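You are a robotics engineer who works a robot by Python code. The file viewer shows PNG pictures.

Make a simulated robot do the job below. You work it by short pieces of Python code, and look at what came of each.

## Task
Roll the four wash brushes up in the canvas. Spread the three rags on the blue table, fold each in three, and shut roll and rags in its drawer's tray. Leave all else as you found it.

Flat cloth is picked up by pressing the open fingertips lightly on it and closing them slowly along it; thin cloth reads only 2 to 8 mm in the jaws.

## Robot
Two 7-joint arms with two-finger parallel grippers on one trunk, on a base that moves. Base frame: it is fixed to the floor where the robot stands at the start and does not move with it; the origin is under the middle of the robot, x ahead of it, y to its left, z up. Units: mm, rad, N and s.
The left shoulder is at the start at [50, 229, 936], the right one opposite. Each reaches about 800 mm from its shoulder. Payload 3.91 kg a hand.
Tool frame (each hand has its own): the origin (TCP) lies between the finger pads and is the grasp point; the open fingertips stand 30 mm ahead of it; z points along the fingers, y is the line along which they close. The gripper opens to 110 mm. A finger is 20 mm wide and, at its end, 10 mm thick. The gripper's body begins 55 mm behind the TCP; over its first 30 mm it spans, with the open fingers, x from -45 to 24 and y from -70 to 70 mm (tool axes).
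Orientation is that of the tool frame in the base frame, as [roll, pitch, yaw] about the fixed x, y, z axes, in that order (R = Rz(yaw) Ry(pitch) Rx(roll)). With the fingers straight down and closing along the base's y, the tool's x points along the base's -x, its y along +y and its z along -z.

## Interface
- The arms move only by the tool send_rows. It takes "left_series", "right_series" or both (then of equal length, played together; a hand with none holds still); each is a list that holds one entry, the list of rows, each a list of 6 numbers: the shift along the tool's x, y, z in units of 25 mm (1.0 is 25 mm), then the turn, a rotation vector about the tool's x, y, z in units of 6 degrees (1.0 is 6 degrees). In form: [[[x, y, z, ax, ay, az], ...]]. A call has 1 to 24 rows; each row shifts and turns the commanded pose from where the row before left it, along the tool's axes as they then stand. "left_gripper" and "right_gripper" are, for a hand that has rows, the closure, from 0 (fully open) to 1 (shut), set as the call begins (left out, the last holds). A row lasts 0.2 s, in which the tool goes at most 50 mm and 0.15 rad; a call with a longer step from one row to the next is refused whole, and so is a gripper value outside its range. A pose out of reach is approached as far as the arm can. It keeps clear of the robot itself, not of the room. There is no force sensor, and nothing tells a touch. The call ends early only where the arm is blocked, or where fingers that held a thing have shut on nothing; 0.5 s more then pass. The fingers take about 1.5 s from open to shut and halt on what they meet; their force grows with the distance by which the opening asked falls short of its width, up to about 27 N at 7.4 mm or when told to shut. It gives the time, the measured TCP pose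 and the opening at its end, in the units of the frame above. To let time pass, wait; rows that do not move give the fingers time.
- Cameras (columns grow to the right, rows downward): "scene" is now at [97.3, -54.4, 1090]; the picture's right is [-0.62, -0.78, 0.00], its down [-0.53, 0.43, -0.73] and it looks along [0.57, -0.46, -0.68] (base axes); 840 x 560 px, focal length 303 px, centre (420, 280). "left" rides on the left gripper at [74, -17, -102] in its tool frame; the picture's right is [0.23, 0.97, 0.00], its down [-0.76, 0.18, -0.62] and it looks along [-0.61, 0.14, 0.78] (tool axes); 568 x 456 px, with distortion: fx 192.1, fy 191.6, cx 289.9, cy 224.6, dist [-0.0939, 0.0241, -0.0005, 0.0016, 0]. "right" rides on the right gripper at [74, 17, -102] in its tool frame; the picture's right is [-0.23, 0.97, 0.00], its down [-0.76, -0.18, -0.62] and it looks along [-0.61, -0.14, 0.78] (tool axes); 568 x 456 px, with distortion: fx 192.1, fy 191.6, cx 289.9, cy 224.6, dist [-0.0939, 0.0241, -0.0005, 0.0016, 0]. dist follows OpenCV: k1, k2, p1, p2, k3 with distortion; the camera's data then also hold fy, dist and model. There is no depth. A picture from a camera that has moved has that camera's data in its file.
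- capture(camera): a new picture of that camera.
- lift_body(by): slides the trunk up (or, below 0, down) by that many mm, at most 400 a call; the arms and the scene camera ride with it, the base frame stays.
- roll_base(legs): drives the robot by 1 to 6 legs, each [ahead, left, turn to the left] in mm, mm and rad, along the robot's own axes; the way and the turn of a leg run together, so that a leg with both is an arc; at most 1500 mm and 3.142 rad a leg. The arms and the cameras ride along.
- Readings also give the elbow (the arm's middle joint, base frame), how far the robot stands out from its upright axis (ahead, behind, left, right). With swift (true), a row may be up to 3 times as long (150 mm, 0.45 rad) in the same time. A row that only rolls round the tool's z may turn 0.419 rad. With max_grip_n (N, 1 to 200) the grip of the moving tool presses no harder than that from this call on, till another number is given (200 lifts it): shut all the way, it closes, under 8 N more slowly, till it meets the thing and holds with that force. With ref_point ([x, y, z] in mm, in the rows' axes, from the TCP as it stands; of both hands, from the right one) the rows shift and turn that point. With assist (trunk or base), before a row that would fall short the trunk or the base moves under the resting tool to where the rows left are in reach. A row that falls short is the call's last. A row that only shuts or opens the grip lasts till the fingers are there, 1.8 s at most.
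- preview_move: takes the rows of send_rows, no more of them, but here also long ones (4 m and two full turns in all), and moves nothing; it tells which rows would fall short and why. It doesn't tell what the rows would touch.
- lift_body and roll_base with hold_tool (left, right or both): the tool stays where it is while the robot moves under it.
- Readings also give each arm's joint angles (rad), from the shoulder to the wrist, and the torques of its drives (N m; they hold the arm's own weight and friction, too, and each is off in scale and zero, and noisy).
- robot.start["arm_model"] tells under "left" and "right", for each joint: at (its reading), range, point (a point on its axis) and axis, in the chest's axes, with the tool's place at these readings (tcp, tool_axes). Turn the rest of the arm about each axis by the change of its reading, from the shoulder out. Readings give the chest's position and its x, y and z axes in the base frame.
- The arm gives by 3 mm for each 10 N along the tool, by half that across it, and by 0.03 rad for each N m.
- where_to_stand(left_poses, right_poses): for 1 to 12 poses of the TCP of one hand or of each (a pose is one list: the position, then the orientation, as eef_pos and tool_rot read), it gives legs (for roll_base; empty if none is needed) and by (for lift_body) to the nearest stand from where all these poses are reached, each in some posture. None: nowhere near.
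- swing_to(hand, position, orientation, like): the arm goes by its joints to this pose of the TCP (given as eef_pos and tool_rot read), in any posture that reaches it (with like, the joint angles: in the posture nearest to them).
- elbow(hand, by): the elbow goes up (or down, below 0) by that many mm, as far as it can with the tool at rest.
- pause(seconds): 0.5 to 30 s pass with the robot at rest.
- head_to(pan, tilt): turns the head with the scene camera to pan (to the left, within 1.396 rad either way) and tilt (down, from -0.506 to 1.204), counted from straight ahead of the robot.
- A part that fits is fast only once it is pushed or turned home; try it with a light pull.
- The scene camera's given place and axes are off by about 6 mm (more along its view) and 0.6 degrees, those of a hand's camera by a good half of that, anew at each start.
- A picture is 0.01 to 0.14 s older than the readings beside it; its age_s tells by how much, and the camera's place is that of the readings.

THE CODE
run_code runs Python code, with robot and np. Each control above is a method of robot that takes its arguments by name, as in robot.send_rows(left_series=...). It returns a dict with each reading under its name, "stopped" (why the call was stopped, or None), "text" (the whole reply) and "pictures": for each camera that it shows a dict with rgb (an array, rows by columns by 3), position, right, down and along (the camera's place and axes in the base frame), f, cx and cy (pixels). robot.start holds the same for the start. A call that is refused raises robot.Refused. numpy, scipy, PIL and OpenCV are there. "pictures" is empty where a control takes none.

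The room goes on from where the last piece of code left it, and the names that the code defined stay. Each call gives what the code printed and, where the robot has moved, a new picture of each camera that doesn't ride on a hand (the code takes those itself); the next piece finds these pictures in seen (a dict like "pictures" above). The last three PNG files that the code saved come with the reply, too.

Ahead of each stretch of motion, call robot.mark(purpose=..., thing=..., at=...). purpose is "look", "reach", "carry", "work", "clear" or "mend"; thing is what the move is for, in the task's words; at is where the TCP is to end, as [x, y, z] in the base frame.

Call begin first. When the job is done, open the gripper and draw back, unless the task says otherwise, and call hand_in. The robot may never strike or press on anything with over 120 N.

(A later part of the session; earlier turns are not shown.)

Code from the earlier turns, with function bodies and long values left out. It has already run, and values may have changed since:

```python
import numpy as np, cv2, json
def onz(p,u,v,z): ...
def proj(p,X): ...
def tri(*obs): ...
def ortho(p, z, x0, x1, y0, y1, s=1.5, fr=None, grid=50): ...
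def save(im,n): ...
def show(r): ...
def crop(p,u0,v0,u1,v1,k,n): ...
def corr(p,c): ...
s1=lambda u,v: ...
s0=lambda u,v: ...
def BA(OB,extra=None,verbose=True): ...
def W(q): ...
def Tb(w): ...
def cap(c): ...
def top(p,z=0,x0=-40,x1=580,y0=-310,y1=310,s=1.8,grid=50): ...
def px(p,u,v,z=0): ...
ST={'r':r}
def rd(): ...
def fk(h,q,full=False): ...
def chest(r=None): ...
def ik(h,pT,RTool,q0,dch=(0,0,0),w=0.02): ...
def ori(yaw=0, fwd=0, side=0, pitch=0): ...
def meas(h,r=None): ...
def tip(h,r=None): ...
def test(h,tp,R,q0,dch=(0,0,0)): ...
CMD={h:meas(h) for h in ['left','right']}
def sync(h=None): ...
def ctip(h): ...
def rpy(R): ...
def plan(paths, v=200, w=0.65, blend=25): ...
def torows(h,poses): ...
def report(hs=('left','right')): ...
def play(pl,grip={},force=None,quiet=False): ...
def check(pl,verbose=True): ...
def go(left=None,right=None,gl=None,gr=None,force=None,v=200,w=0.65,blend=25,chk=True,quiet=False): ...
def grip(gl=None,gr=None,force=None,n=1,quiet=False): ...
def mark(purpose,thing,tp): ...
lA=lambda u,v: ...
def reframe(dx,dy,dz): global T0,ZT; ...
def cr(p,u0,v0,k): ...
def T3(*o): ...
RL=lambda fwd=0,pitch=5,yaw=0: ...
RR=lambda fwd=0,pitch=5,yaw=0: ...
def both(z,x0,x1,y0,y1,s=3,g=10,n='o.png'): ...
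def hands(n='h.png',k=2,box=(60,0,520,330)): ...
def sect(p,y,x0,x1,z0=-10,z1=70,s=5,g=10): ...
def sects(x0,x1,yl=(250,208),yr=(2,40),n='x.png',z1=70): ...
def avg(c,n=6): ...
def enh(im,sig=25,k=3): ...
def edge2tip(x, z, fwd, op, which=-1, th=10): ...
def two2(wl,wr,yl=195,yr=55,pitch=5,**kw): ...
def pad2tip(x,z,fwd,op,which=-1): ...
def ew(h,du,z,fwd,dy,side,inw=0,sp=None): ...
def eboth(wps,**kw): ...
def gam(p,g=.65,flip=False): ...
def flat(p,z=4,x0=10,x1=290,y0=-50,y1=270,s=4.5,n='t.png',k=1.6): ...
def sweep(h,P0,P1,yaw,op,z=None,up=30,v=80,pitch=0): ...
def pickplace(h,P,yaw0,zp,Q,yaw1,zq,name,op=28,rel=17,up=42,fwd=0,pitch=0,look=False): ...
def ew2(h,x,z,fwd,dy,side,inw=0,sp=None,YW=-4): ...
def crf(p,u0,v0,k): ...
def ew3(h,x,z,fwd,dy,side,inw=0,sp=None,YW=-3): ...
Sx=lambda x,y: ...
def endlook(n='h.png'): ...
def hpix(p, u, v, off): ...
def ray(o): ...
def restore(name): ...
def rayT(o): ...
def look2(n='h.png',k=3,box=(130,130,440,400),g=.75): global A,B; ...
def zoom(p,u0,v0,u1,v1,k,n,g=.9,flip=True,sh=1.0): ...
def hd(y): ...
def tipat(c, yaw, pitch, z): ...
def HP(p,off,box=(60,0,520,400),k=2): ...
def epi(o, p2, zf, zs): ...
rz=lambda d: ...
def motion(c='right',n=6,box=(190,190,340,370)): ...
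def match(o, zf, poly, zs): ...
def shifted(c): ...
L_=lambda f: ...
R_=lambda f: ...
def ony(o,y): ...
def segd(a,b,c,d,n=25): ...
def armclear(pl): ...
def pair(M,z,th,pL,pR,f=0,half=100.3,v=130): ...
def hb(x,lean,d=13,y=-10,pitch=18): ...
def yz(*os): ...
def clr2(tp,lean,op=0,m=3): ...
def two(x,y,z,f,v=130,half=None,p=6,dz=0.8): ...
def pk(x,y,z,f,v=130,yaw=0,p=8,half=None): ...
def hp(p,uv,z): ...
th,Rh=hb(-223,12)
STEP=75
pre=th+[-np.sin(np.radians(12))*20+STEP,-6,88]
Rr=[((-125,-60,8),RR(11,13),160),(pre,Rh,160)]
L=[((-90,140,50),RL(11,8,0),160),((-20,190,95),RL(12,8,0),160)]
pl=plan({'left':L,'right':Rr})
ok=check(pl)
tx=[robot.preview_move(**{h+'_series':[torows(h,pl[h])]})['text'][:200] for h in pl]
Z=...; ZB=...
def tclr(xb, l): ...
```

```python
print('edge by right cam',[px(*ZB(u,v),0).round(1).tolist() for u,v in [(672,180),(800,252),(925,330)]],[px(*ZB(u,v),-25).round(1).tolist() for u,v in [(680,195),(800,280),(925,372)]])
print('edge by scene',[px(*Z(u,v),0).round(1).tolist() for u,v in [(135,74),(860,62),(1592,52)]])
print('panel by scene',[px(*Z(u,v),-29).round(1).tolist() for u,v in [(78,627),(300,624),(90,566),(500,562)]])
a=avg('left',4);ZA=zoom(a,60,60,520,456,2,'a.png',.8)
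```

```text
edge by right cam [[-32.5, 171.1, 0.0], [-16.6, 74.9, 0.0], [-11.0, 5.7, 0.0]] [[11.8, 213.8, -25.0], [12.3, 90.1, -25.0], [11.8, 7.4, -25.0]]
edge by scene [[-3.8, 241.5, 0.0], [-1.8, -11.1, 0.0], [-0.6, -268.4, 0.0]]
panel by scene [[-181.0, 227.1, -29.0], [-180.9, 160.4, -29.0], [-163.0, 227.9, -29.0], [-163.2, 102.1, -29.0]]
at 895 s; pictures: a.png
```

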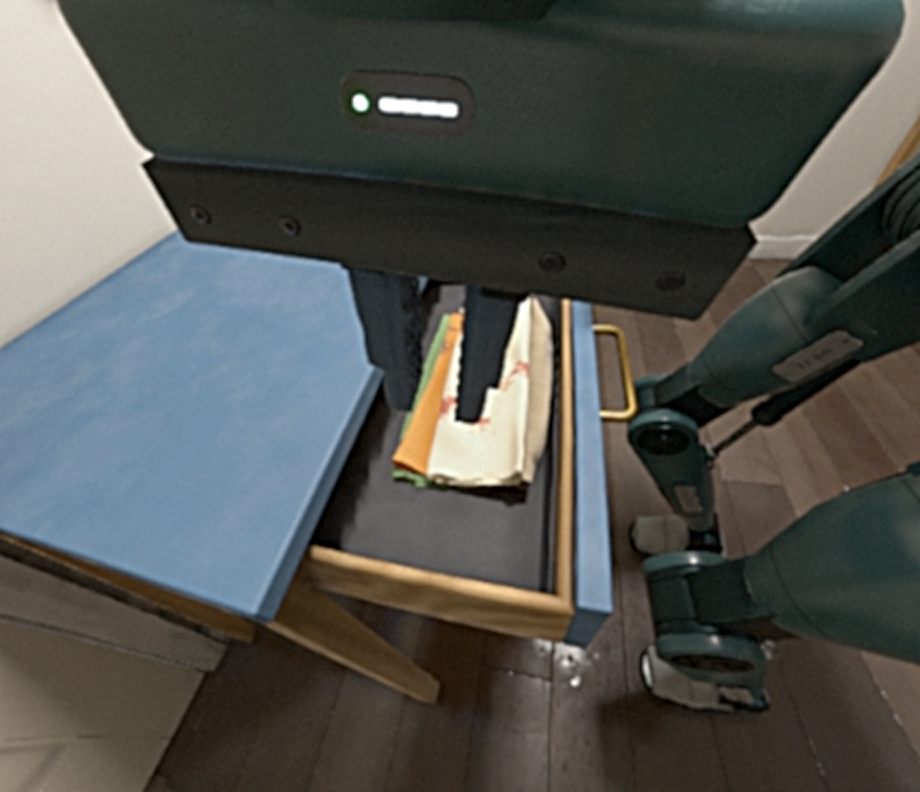

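```python
XB=-217
th,Rh=hb(XB,12)
Rr=[(th+[-7,-3,45],Rh,130),(th,Rh,80)]
pl=plan({'right':Rr});check(pl);tx=robot.preview_move(right_series=[torows('right',pl['right'])])['text'];print(tx[:200])
if 'every row' in tx:
    mark('reach','drawer handle',th)
    go(right=Rr)
    b=avg('right',3);zoom(b,130,130,440,440,3,'b0.png',.8)
    grip(gr=0,force=20)
    b=avg('right',3);ZB=zoom(b,130,130,440,440,3,'b.png',.8)
```

```text
check right rows 5 worst 0.0 qend [ 0.91  0.47 -2.04  2.01  0.33 -1.02  0.39] q4min 2.01
every row is in reach
  right tip [-213.9  -10.2  -87.9] dev [ 0.4 -0.2 -0.2] ang 0.2 open 27.8 q [ 0.91  0.46 -2.04  2.01  0.33 -1.02  0.38]
  right tip [-214.7  -10.2  -88.2] dev [-0.4 -0.2 -0.5] ang 0.5 open 10.0 q [ 0.92  0.47 -2.04  2.    0.34 -1.01  0.37]
at 898 s; pictures: scene, b0.png, b.png
```

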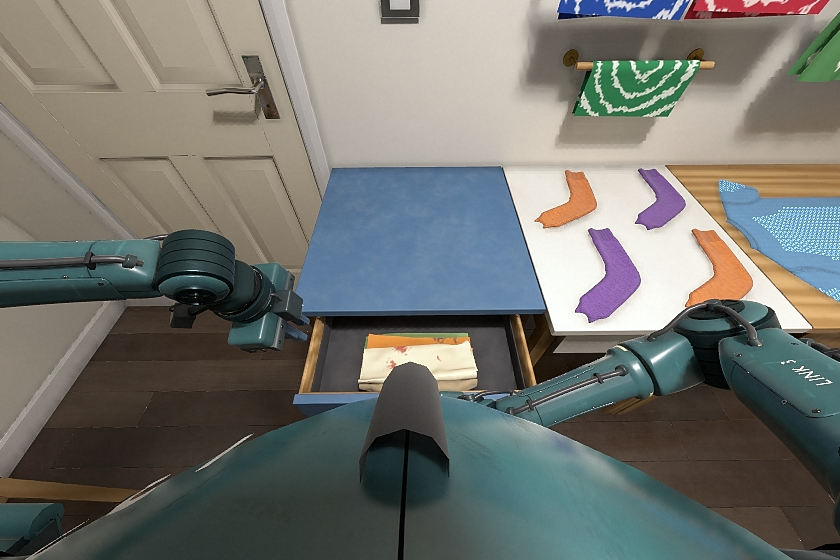

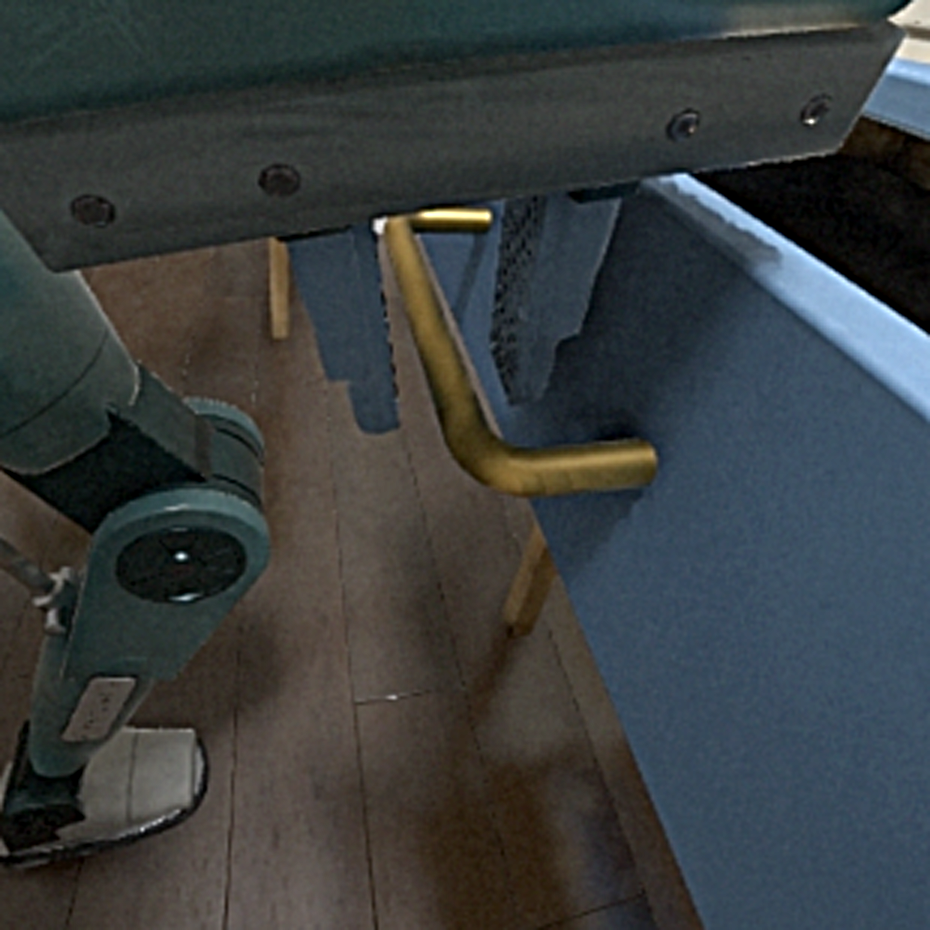

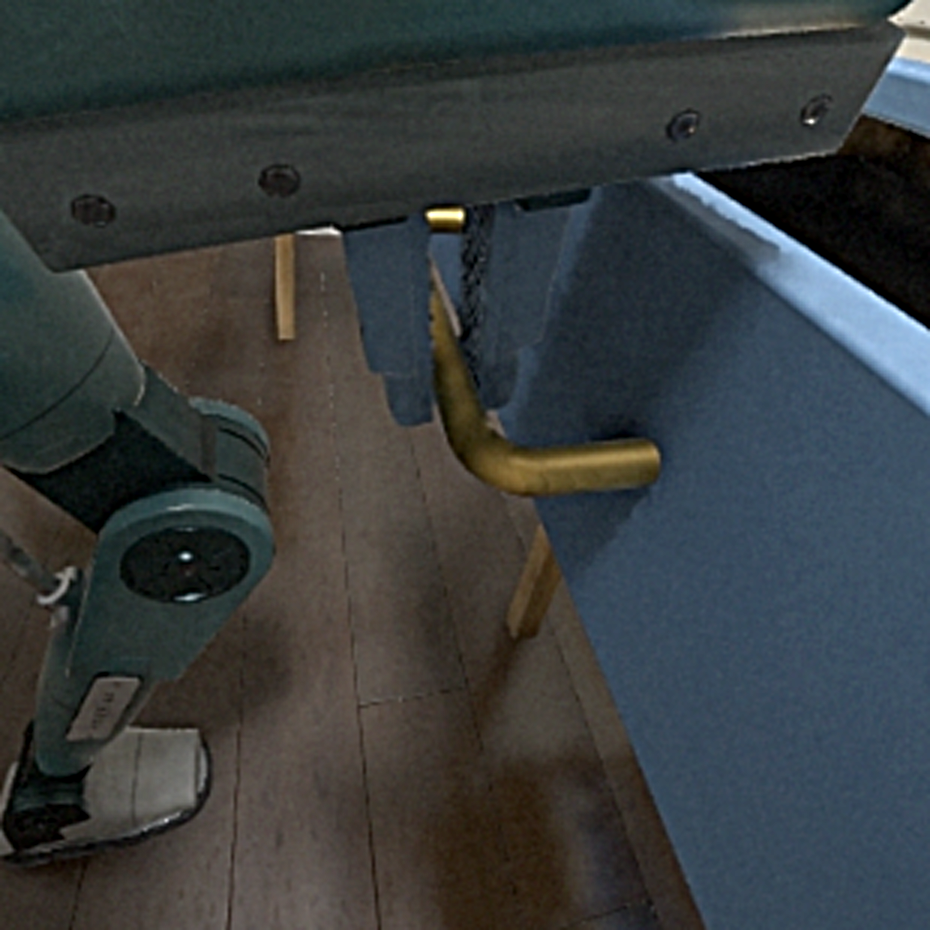

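```python
Rr=[hb(-195,15)+(50,),hb(-150,23)+(85,),hb(-100,32)+(85,),hb(-60,40)+(75,),hb(-30,46)+(45,)]
pl=plan({'right':Rr},blend=5);check(pl);tx=robot.preview_move(right_series=[torows('right',pl['right'])])['text'];print(tx[:300])
if 'every row' in tx:
    mark('work','drawer',Rr[-1][0])
    go(right=Rr,blend=5)
    print(np.round(ST['r']['right_joint torques'],1))
    b=avg('right',3);ZB=zoom(b,60,60,520,456,2,'b.png',.8)
    a=avg('left',3);ZA=zoom(a,130,200,400,420,4,'a.png',.7)
```

```text
check right rows 15 worst 0.0 qend [ 0.91  0.4  -1.98  1.63 -0.21 -0.93  0.46] q4min 1.63
every row is in reach
  right tip [-21.4  -9.2 -84.6] dev [-0.8  0.8 -0.6] ang 0.6 open 10.0 q [ 0.91  0.4  -1.97  1.63 -0.2  -0.92  0.44]
[12.8 -0.4  5.9  2.  -0.9 -0.6  0.2]
at 901 s; pictures: scene, b.png, a.png
```

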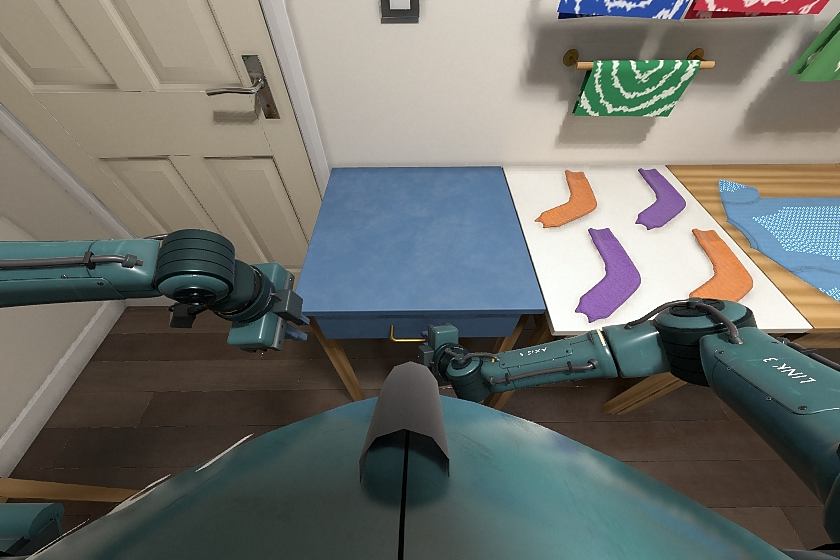

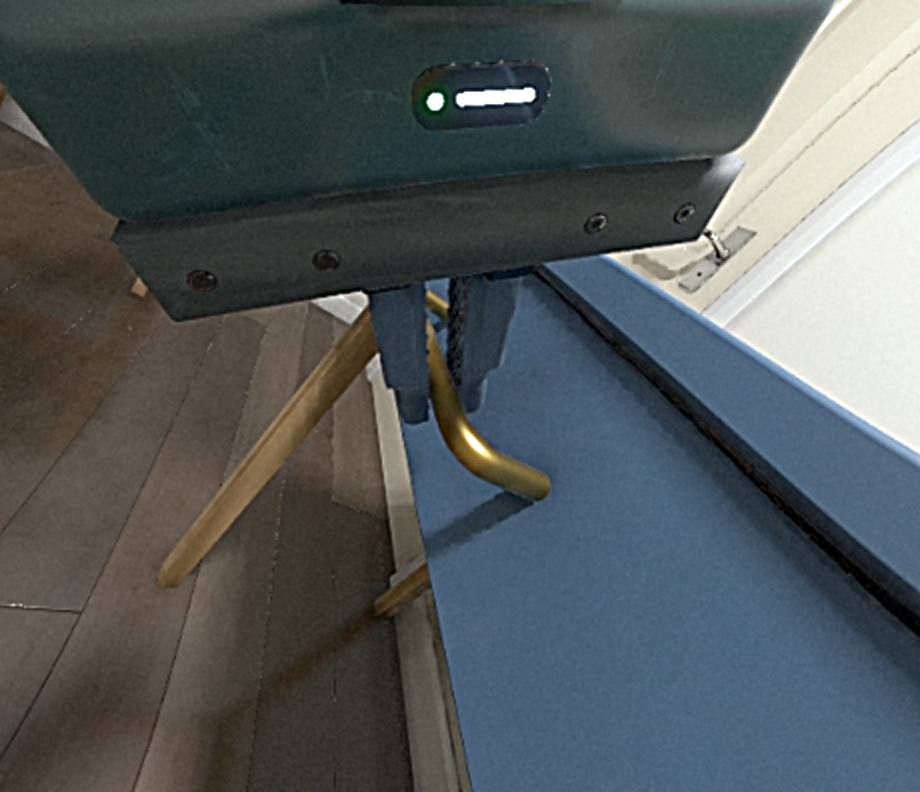

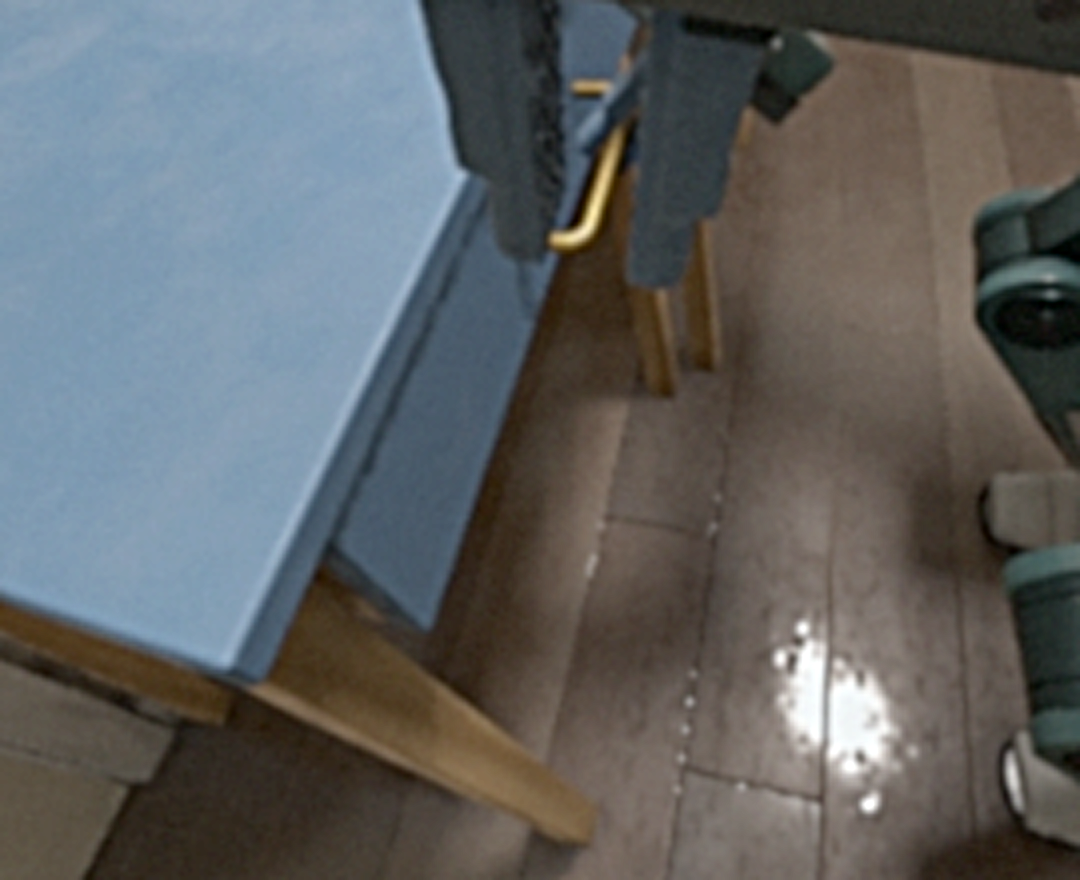

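```python
mark('work','drawer',hb(-19,47)[0])
go(right=[hb(-19,47)+(18,)])
print(np.round(ST['r']['right_joint torques'],1))
dv=(tip('right')-ctip('right'))[0]
if dv>-2.2:
    mark('work','drawer',hb(-14,47)[0])
    go(right=[hb(-14,47)+(12,)])
    print(np.round(ST['r']['right_joint torques'],1))
b=avg('right',3);ZB=zoom(b,60,60,520,456,2,'b.png',.8)
a=avg('left',3);ZA=zoom(a,130,200,400,420,4,'a.png',.7)
```

```text
right tip [-13.   -9.2 -84.3] dev [-3.5  0.8 -0.5] ang 0.5 open 10.0 q [ 0.91  0.4  -1.96  1.61 -0.21 -0.92  0.44]
[14.8 -0.2  7.4  0.8 -1.3 -0.9  0.2]
at 902 s; pictures: scene, b.png, a.png
```

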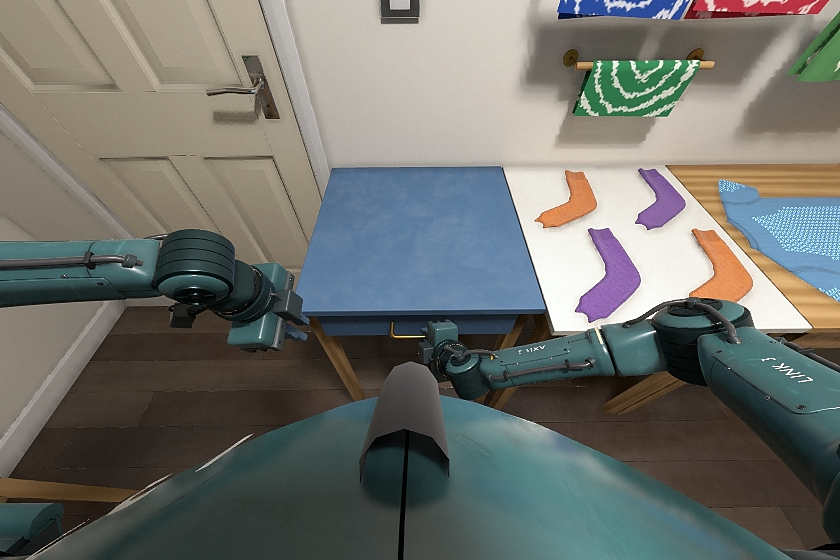

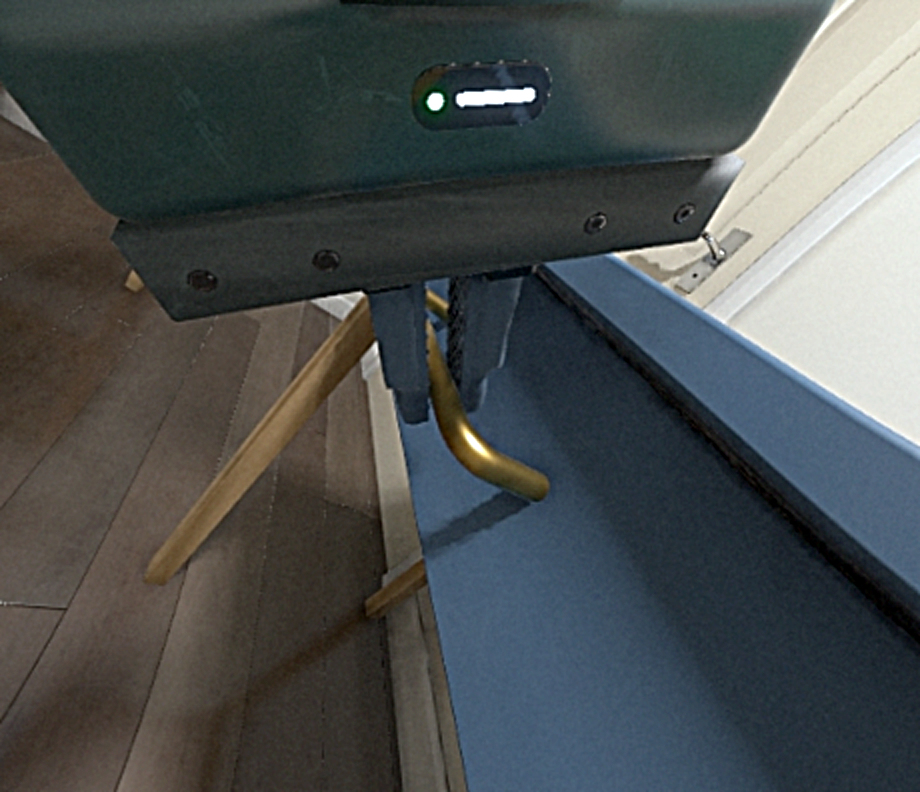

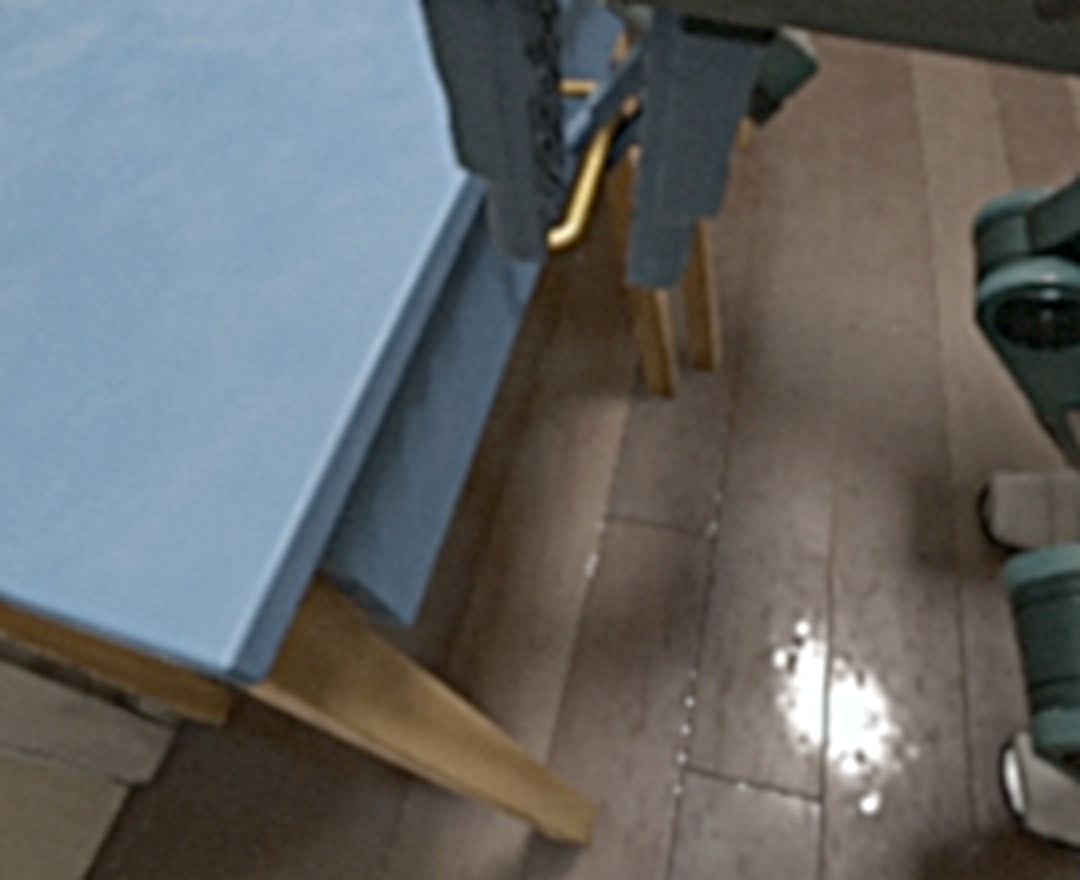

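```python
t0,R0=hb(-22.5,47)
d=R0[:,2]
end=np.array([-110,-110,50.])
mark('clear','drawer',end)
go(right=[(t0,R0,10)],gr=26)
print(ST['r']['right_gripper_width'])
if ST['r']['right_gripper_width']>22:
    Rr=[(t0-d*55,R0,90)]
    Rr2=[(t0-d*55,R0,110),(end,RR(28,12),170)]
    pl=plan({'right':Rr2});check(pl);tx=robot.preview_move(right_series=[torows('right',pl['right'])])['text'];print(tx[:200])
    if 'every row' in tx:
        k=3
        play({'right':pl['right'][:k]},{},None,True)
        n=len(pl['right'])-k
        play({'right':pl['right'][k:],'left':[CMD['left']]*n},{'left':110,'right':110})
S=avg('scene',4);Z=zoom(S,270,250,570,420,6,'s.png',.9,False,.8)
b=avg('right',3);ZB=zoom(b,60,60,520,456,2,'b.png',.8)
a=avg('left',3);ZA=zoom(a,130,200,400,420,4,'a.png',.7)
```

```text
right tip [-12.2  -9.8 -84.9] dev [ 0.8  0.2 -1. ] ang 0.3 open 25.9 q [ 0.9   0.4  -1.96  1.6  -0.23 -0.91  0.46]
25.9
check right rows 7 worst 0.0 qend [ 1.24  0.83 -1.96  2.36  0.41 -1.18  0.2 ] q4min 1.71
every row is in reach
  right tip [-109.4 -109.1   49.2] dev [ 0.6  0.9 -0.8] ang 0.3 open 109.9 q [ 1.24  0.83 -1.97  2.35  0.4  -1.17  0.21]
  left tip [-95.6 191.   95.4] dev [ 0.6 -0.2 -0.3] ang 0.2 open 109.9 q [ 1.53  1.06 -1.92  2.29  1.12 -1.11 -0.24]
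at 906 s; pictures: scene, s.png, b.png, a.png
```

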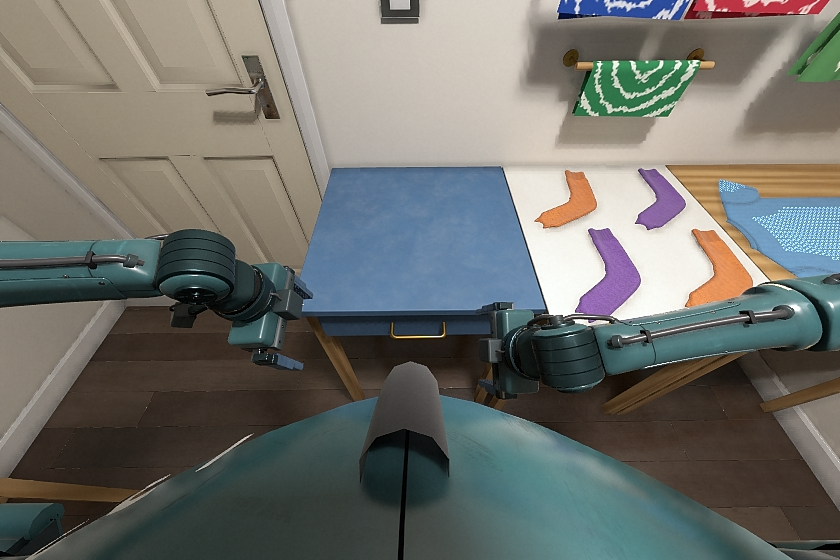

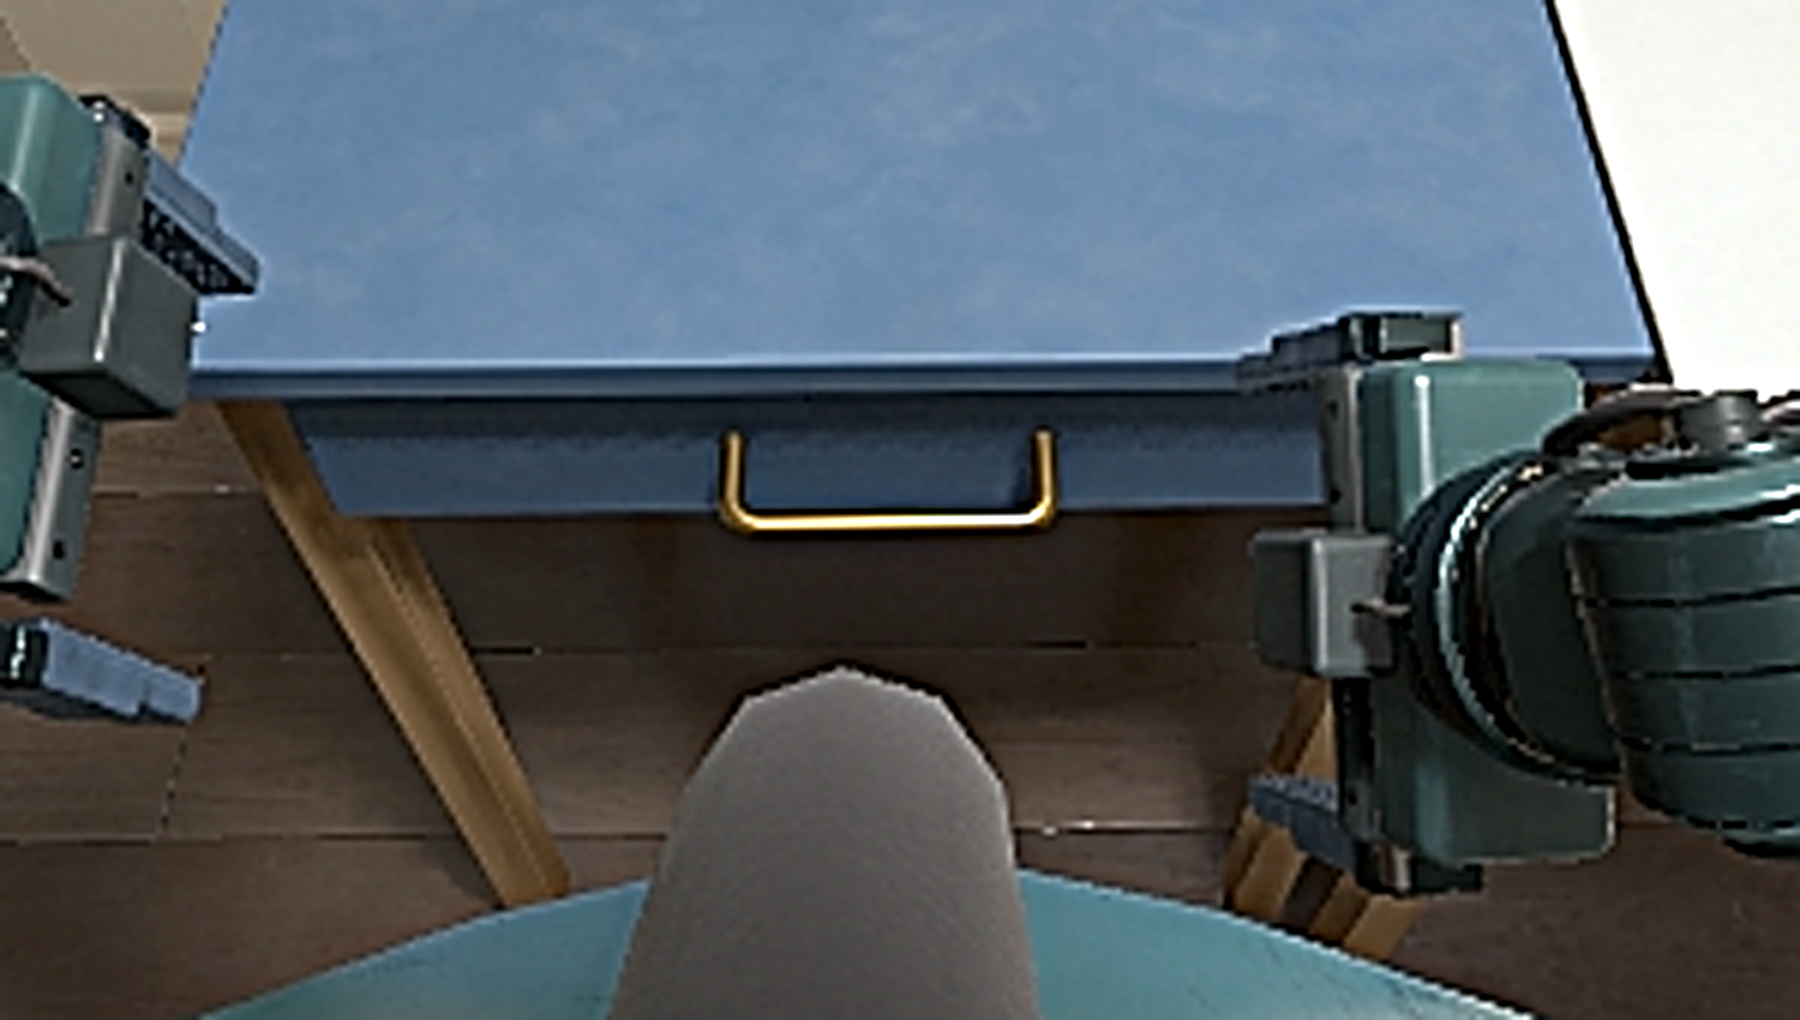

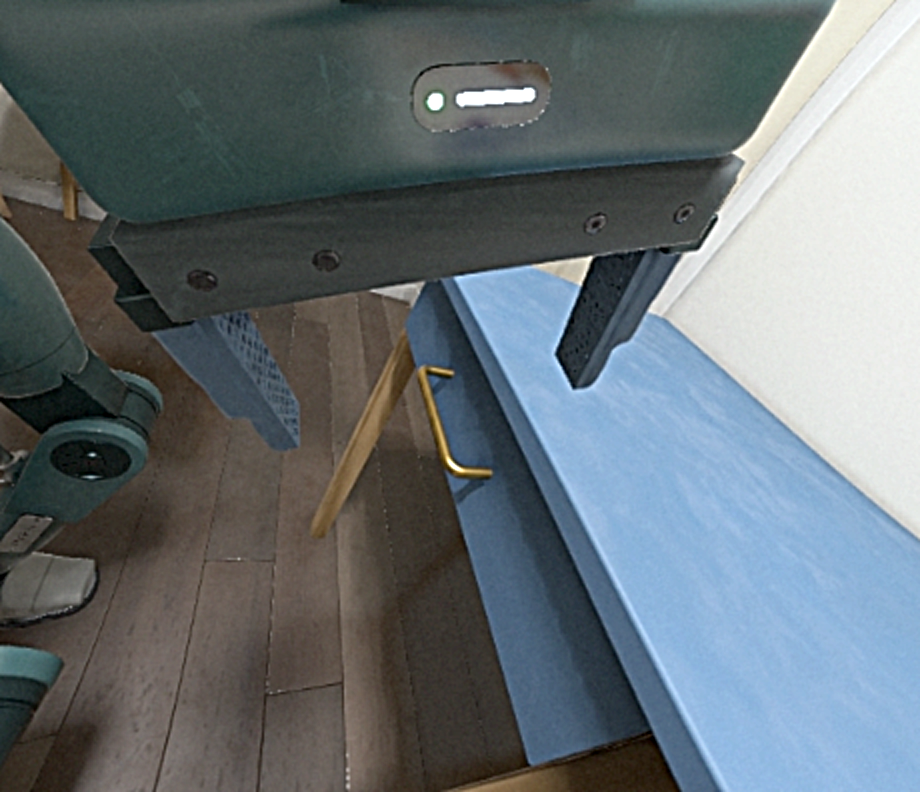

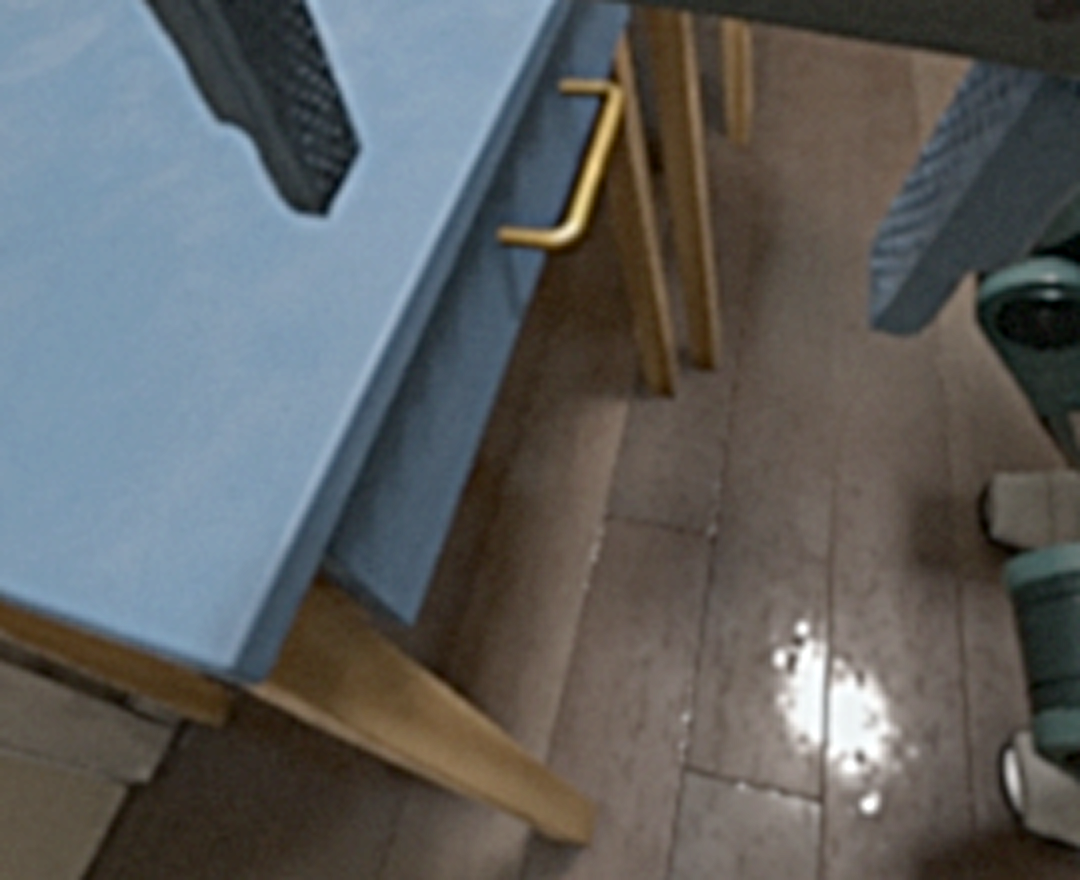

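Request:
hand_in()

```text
Handed in.
```

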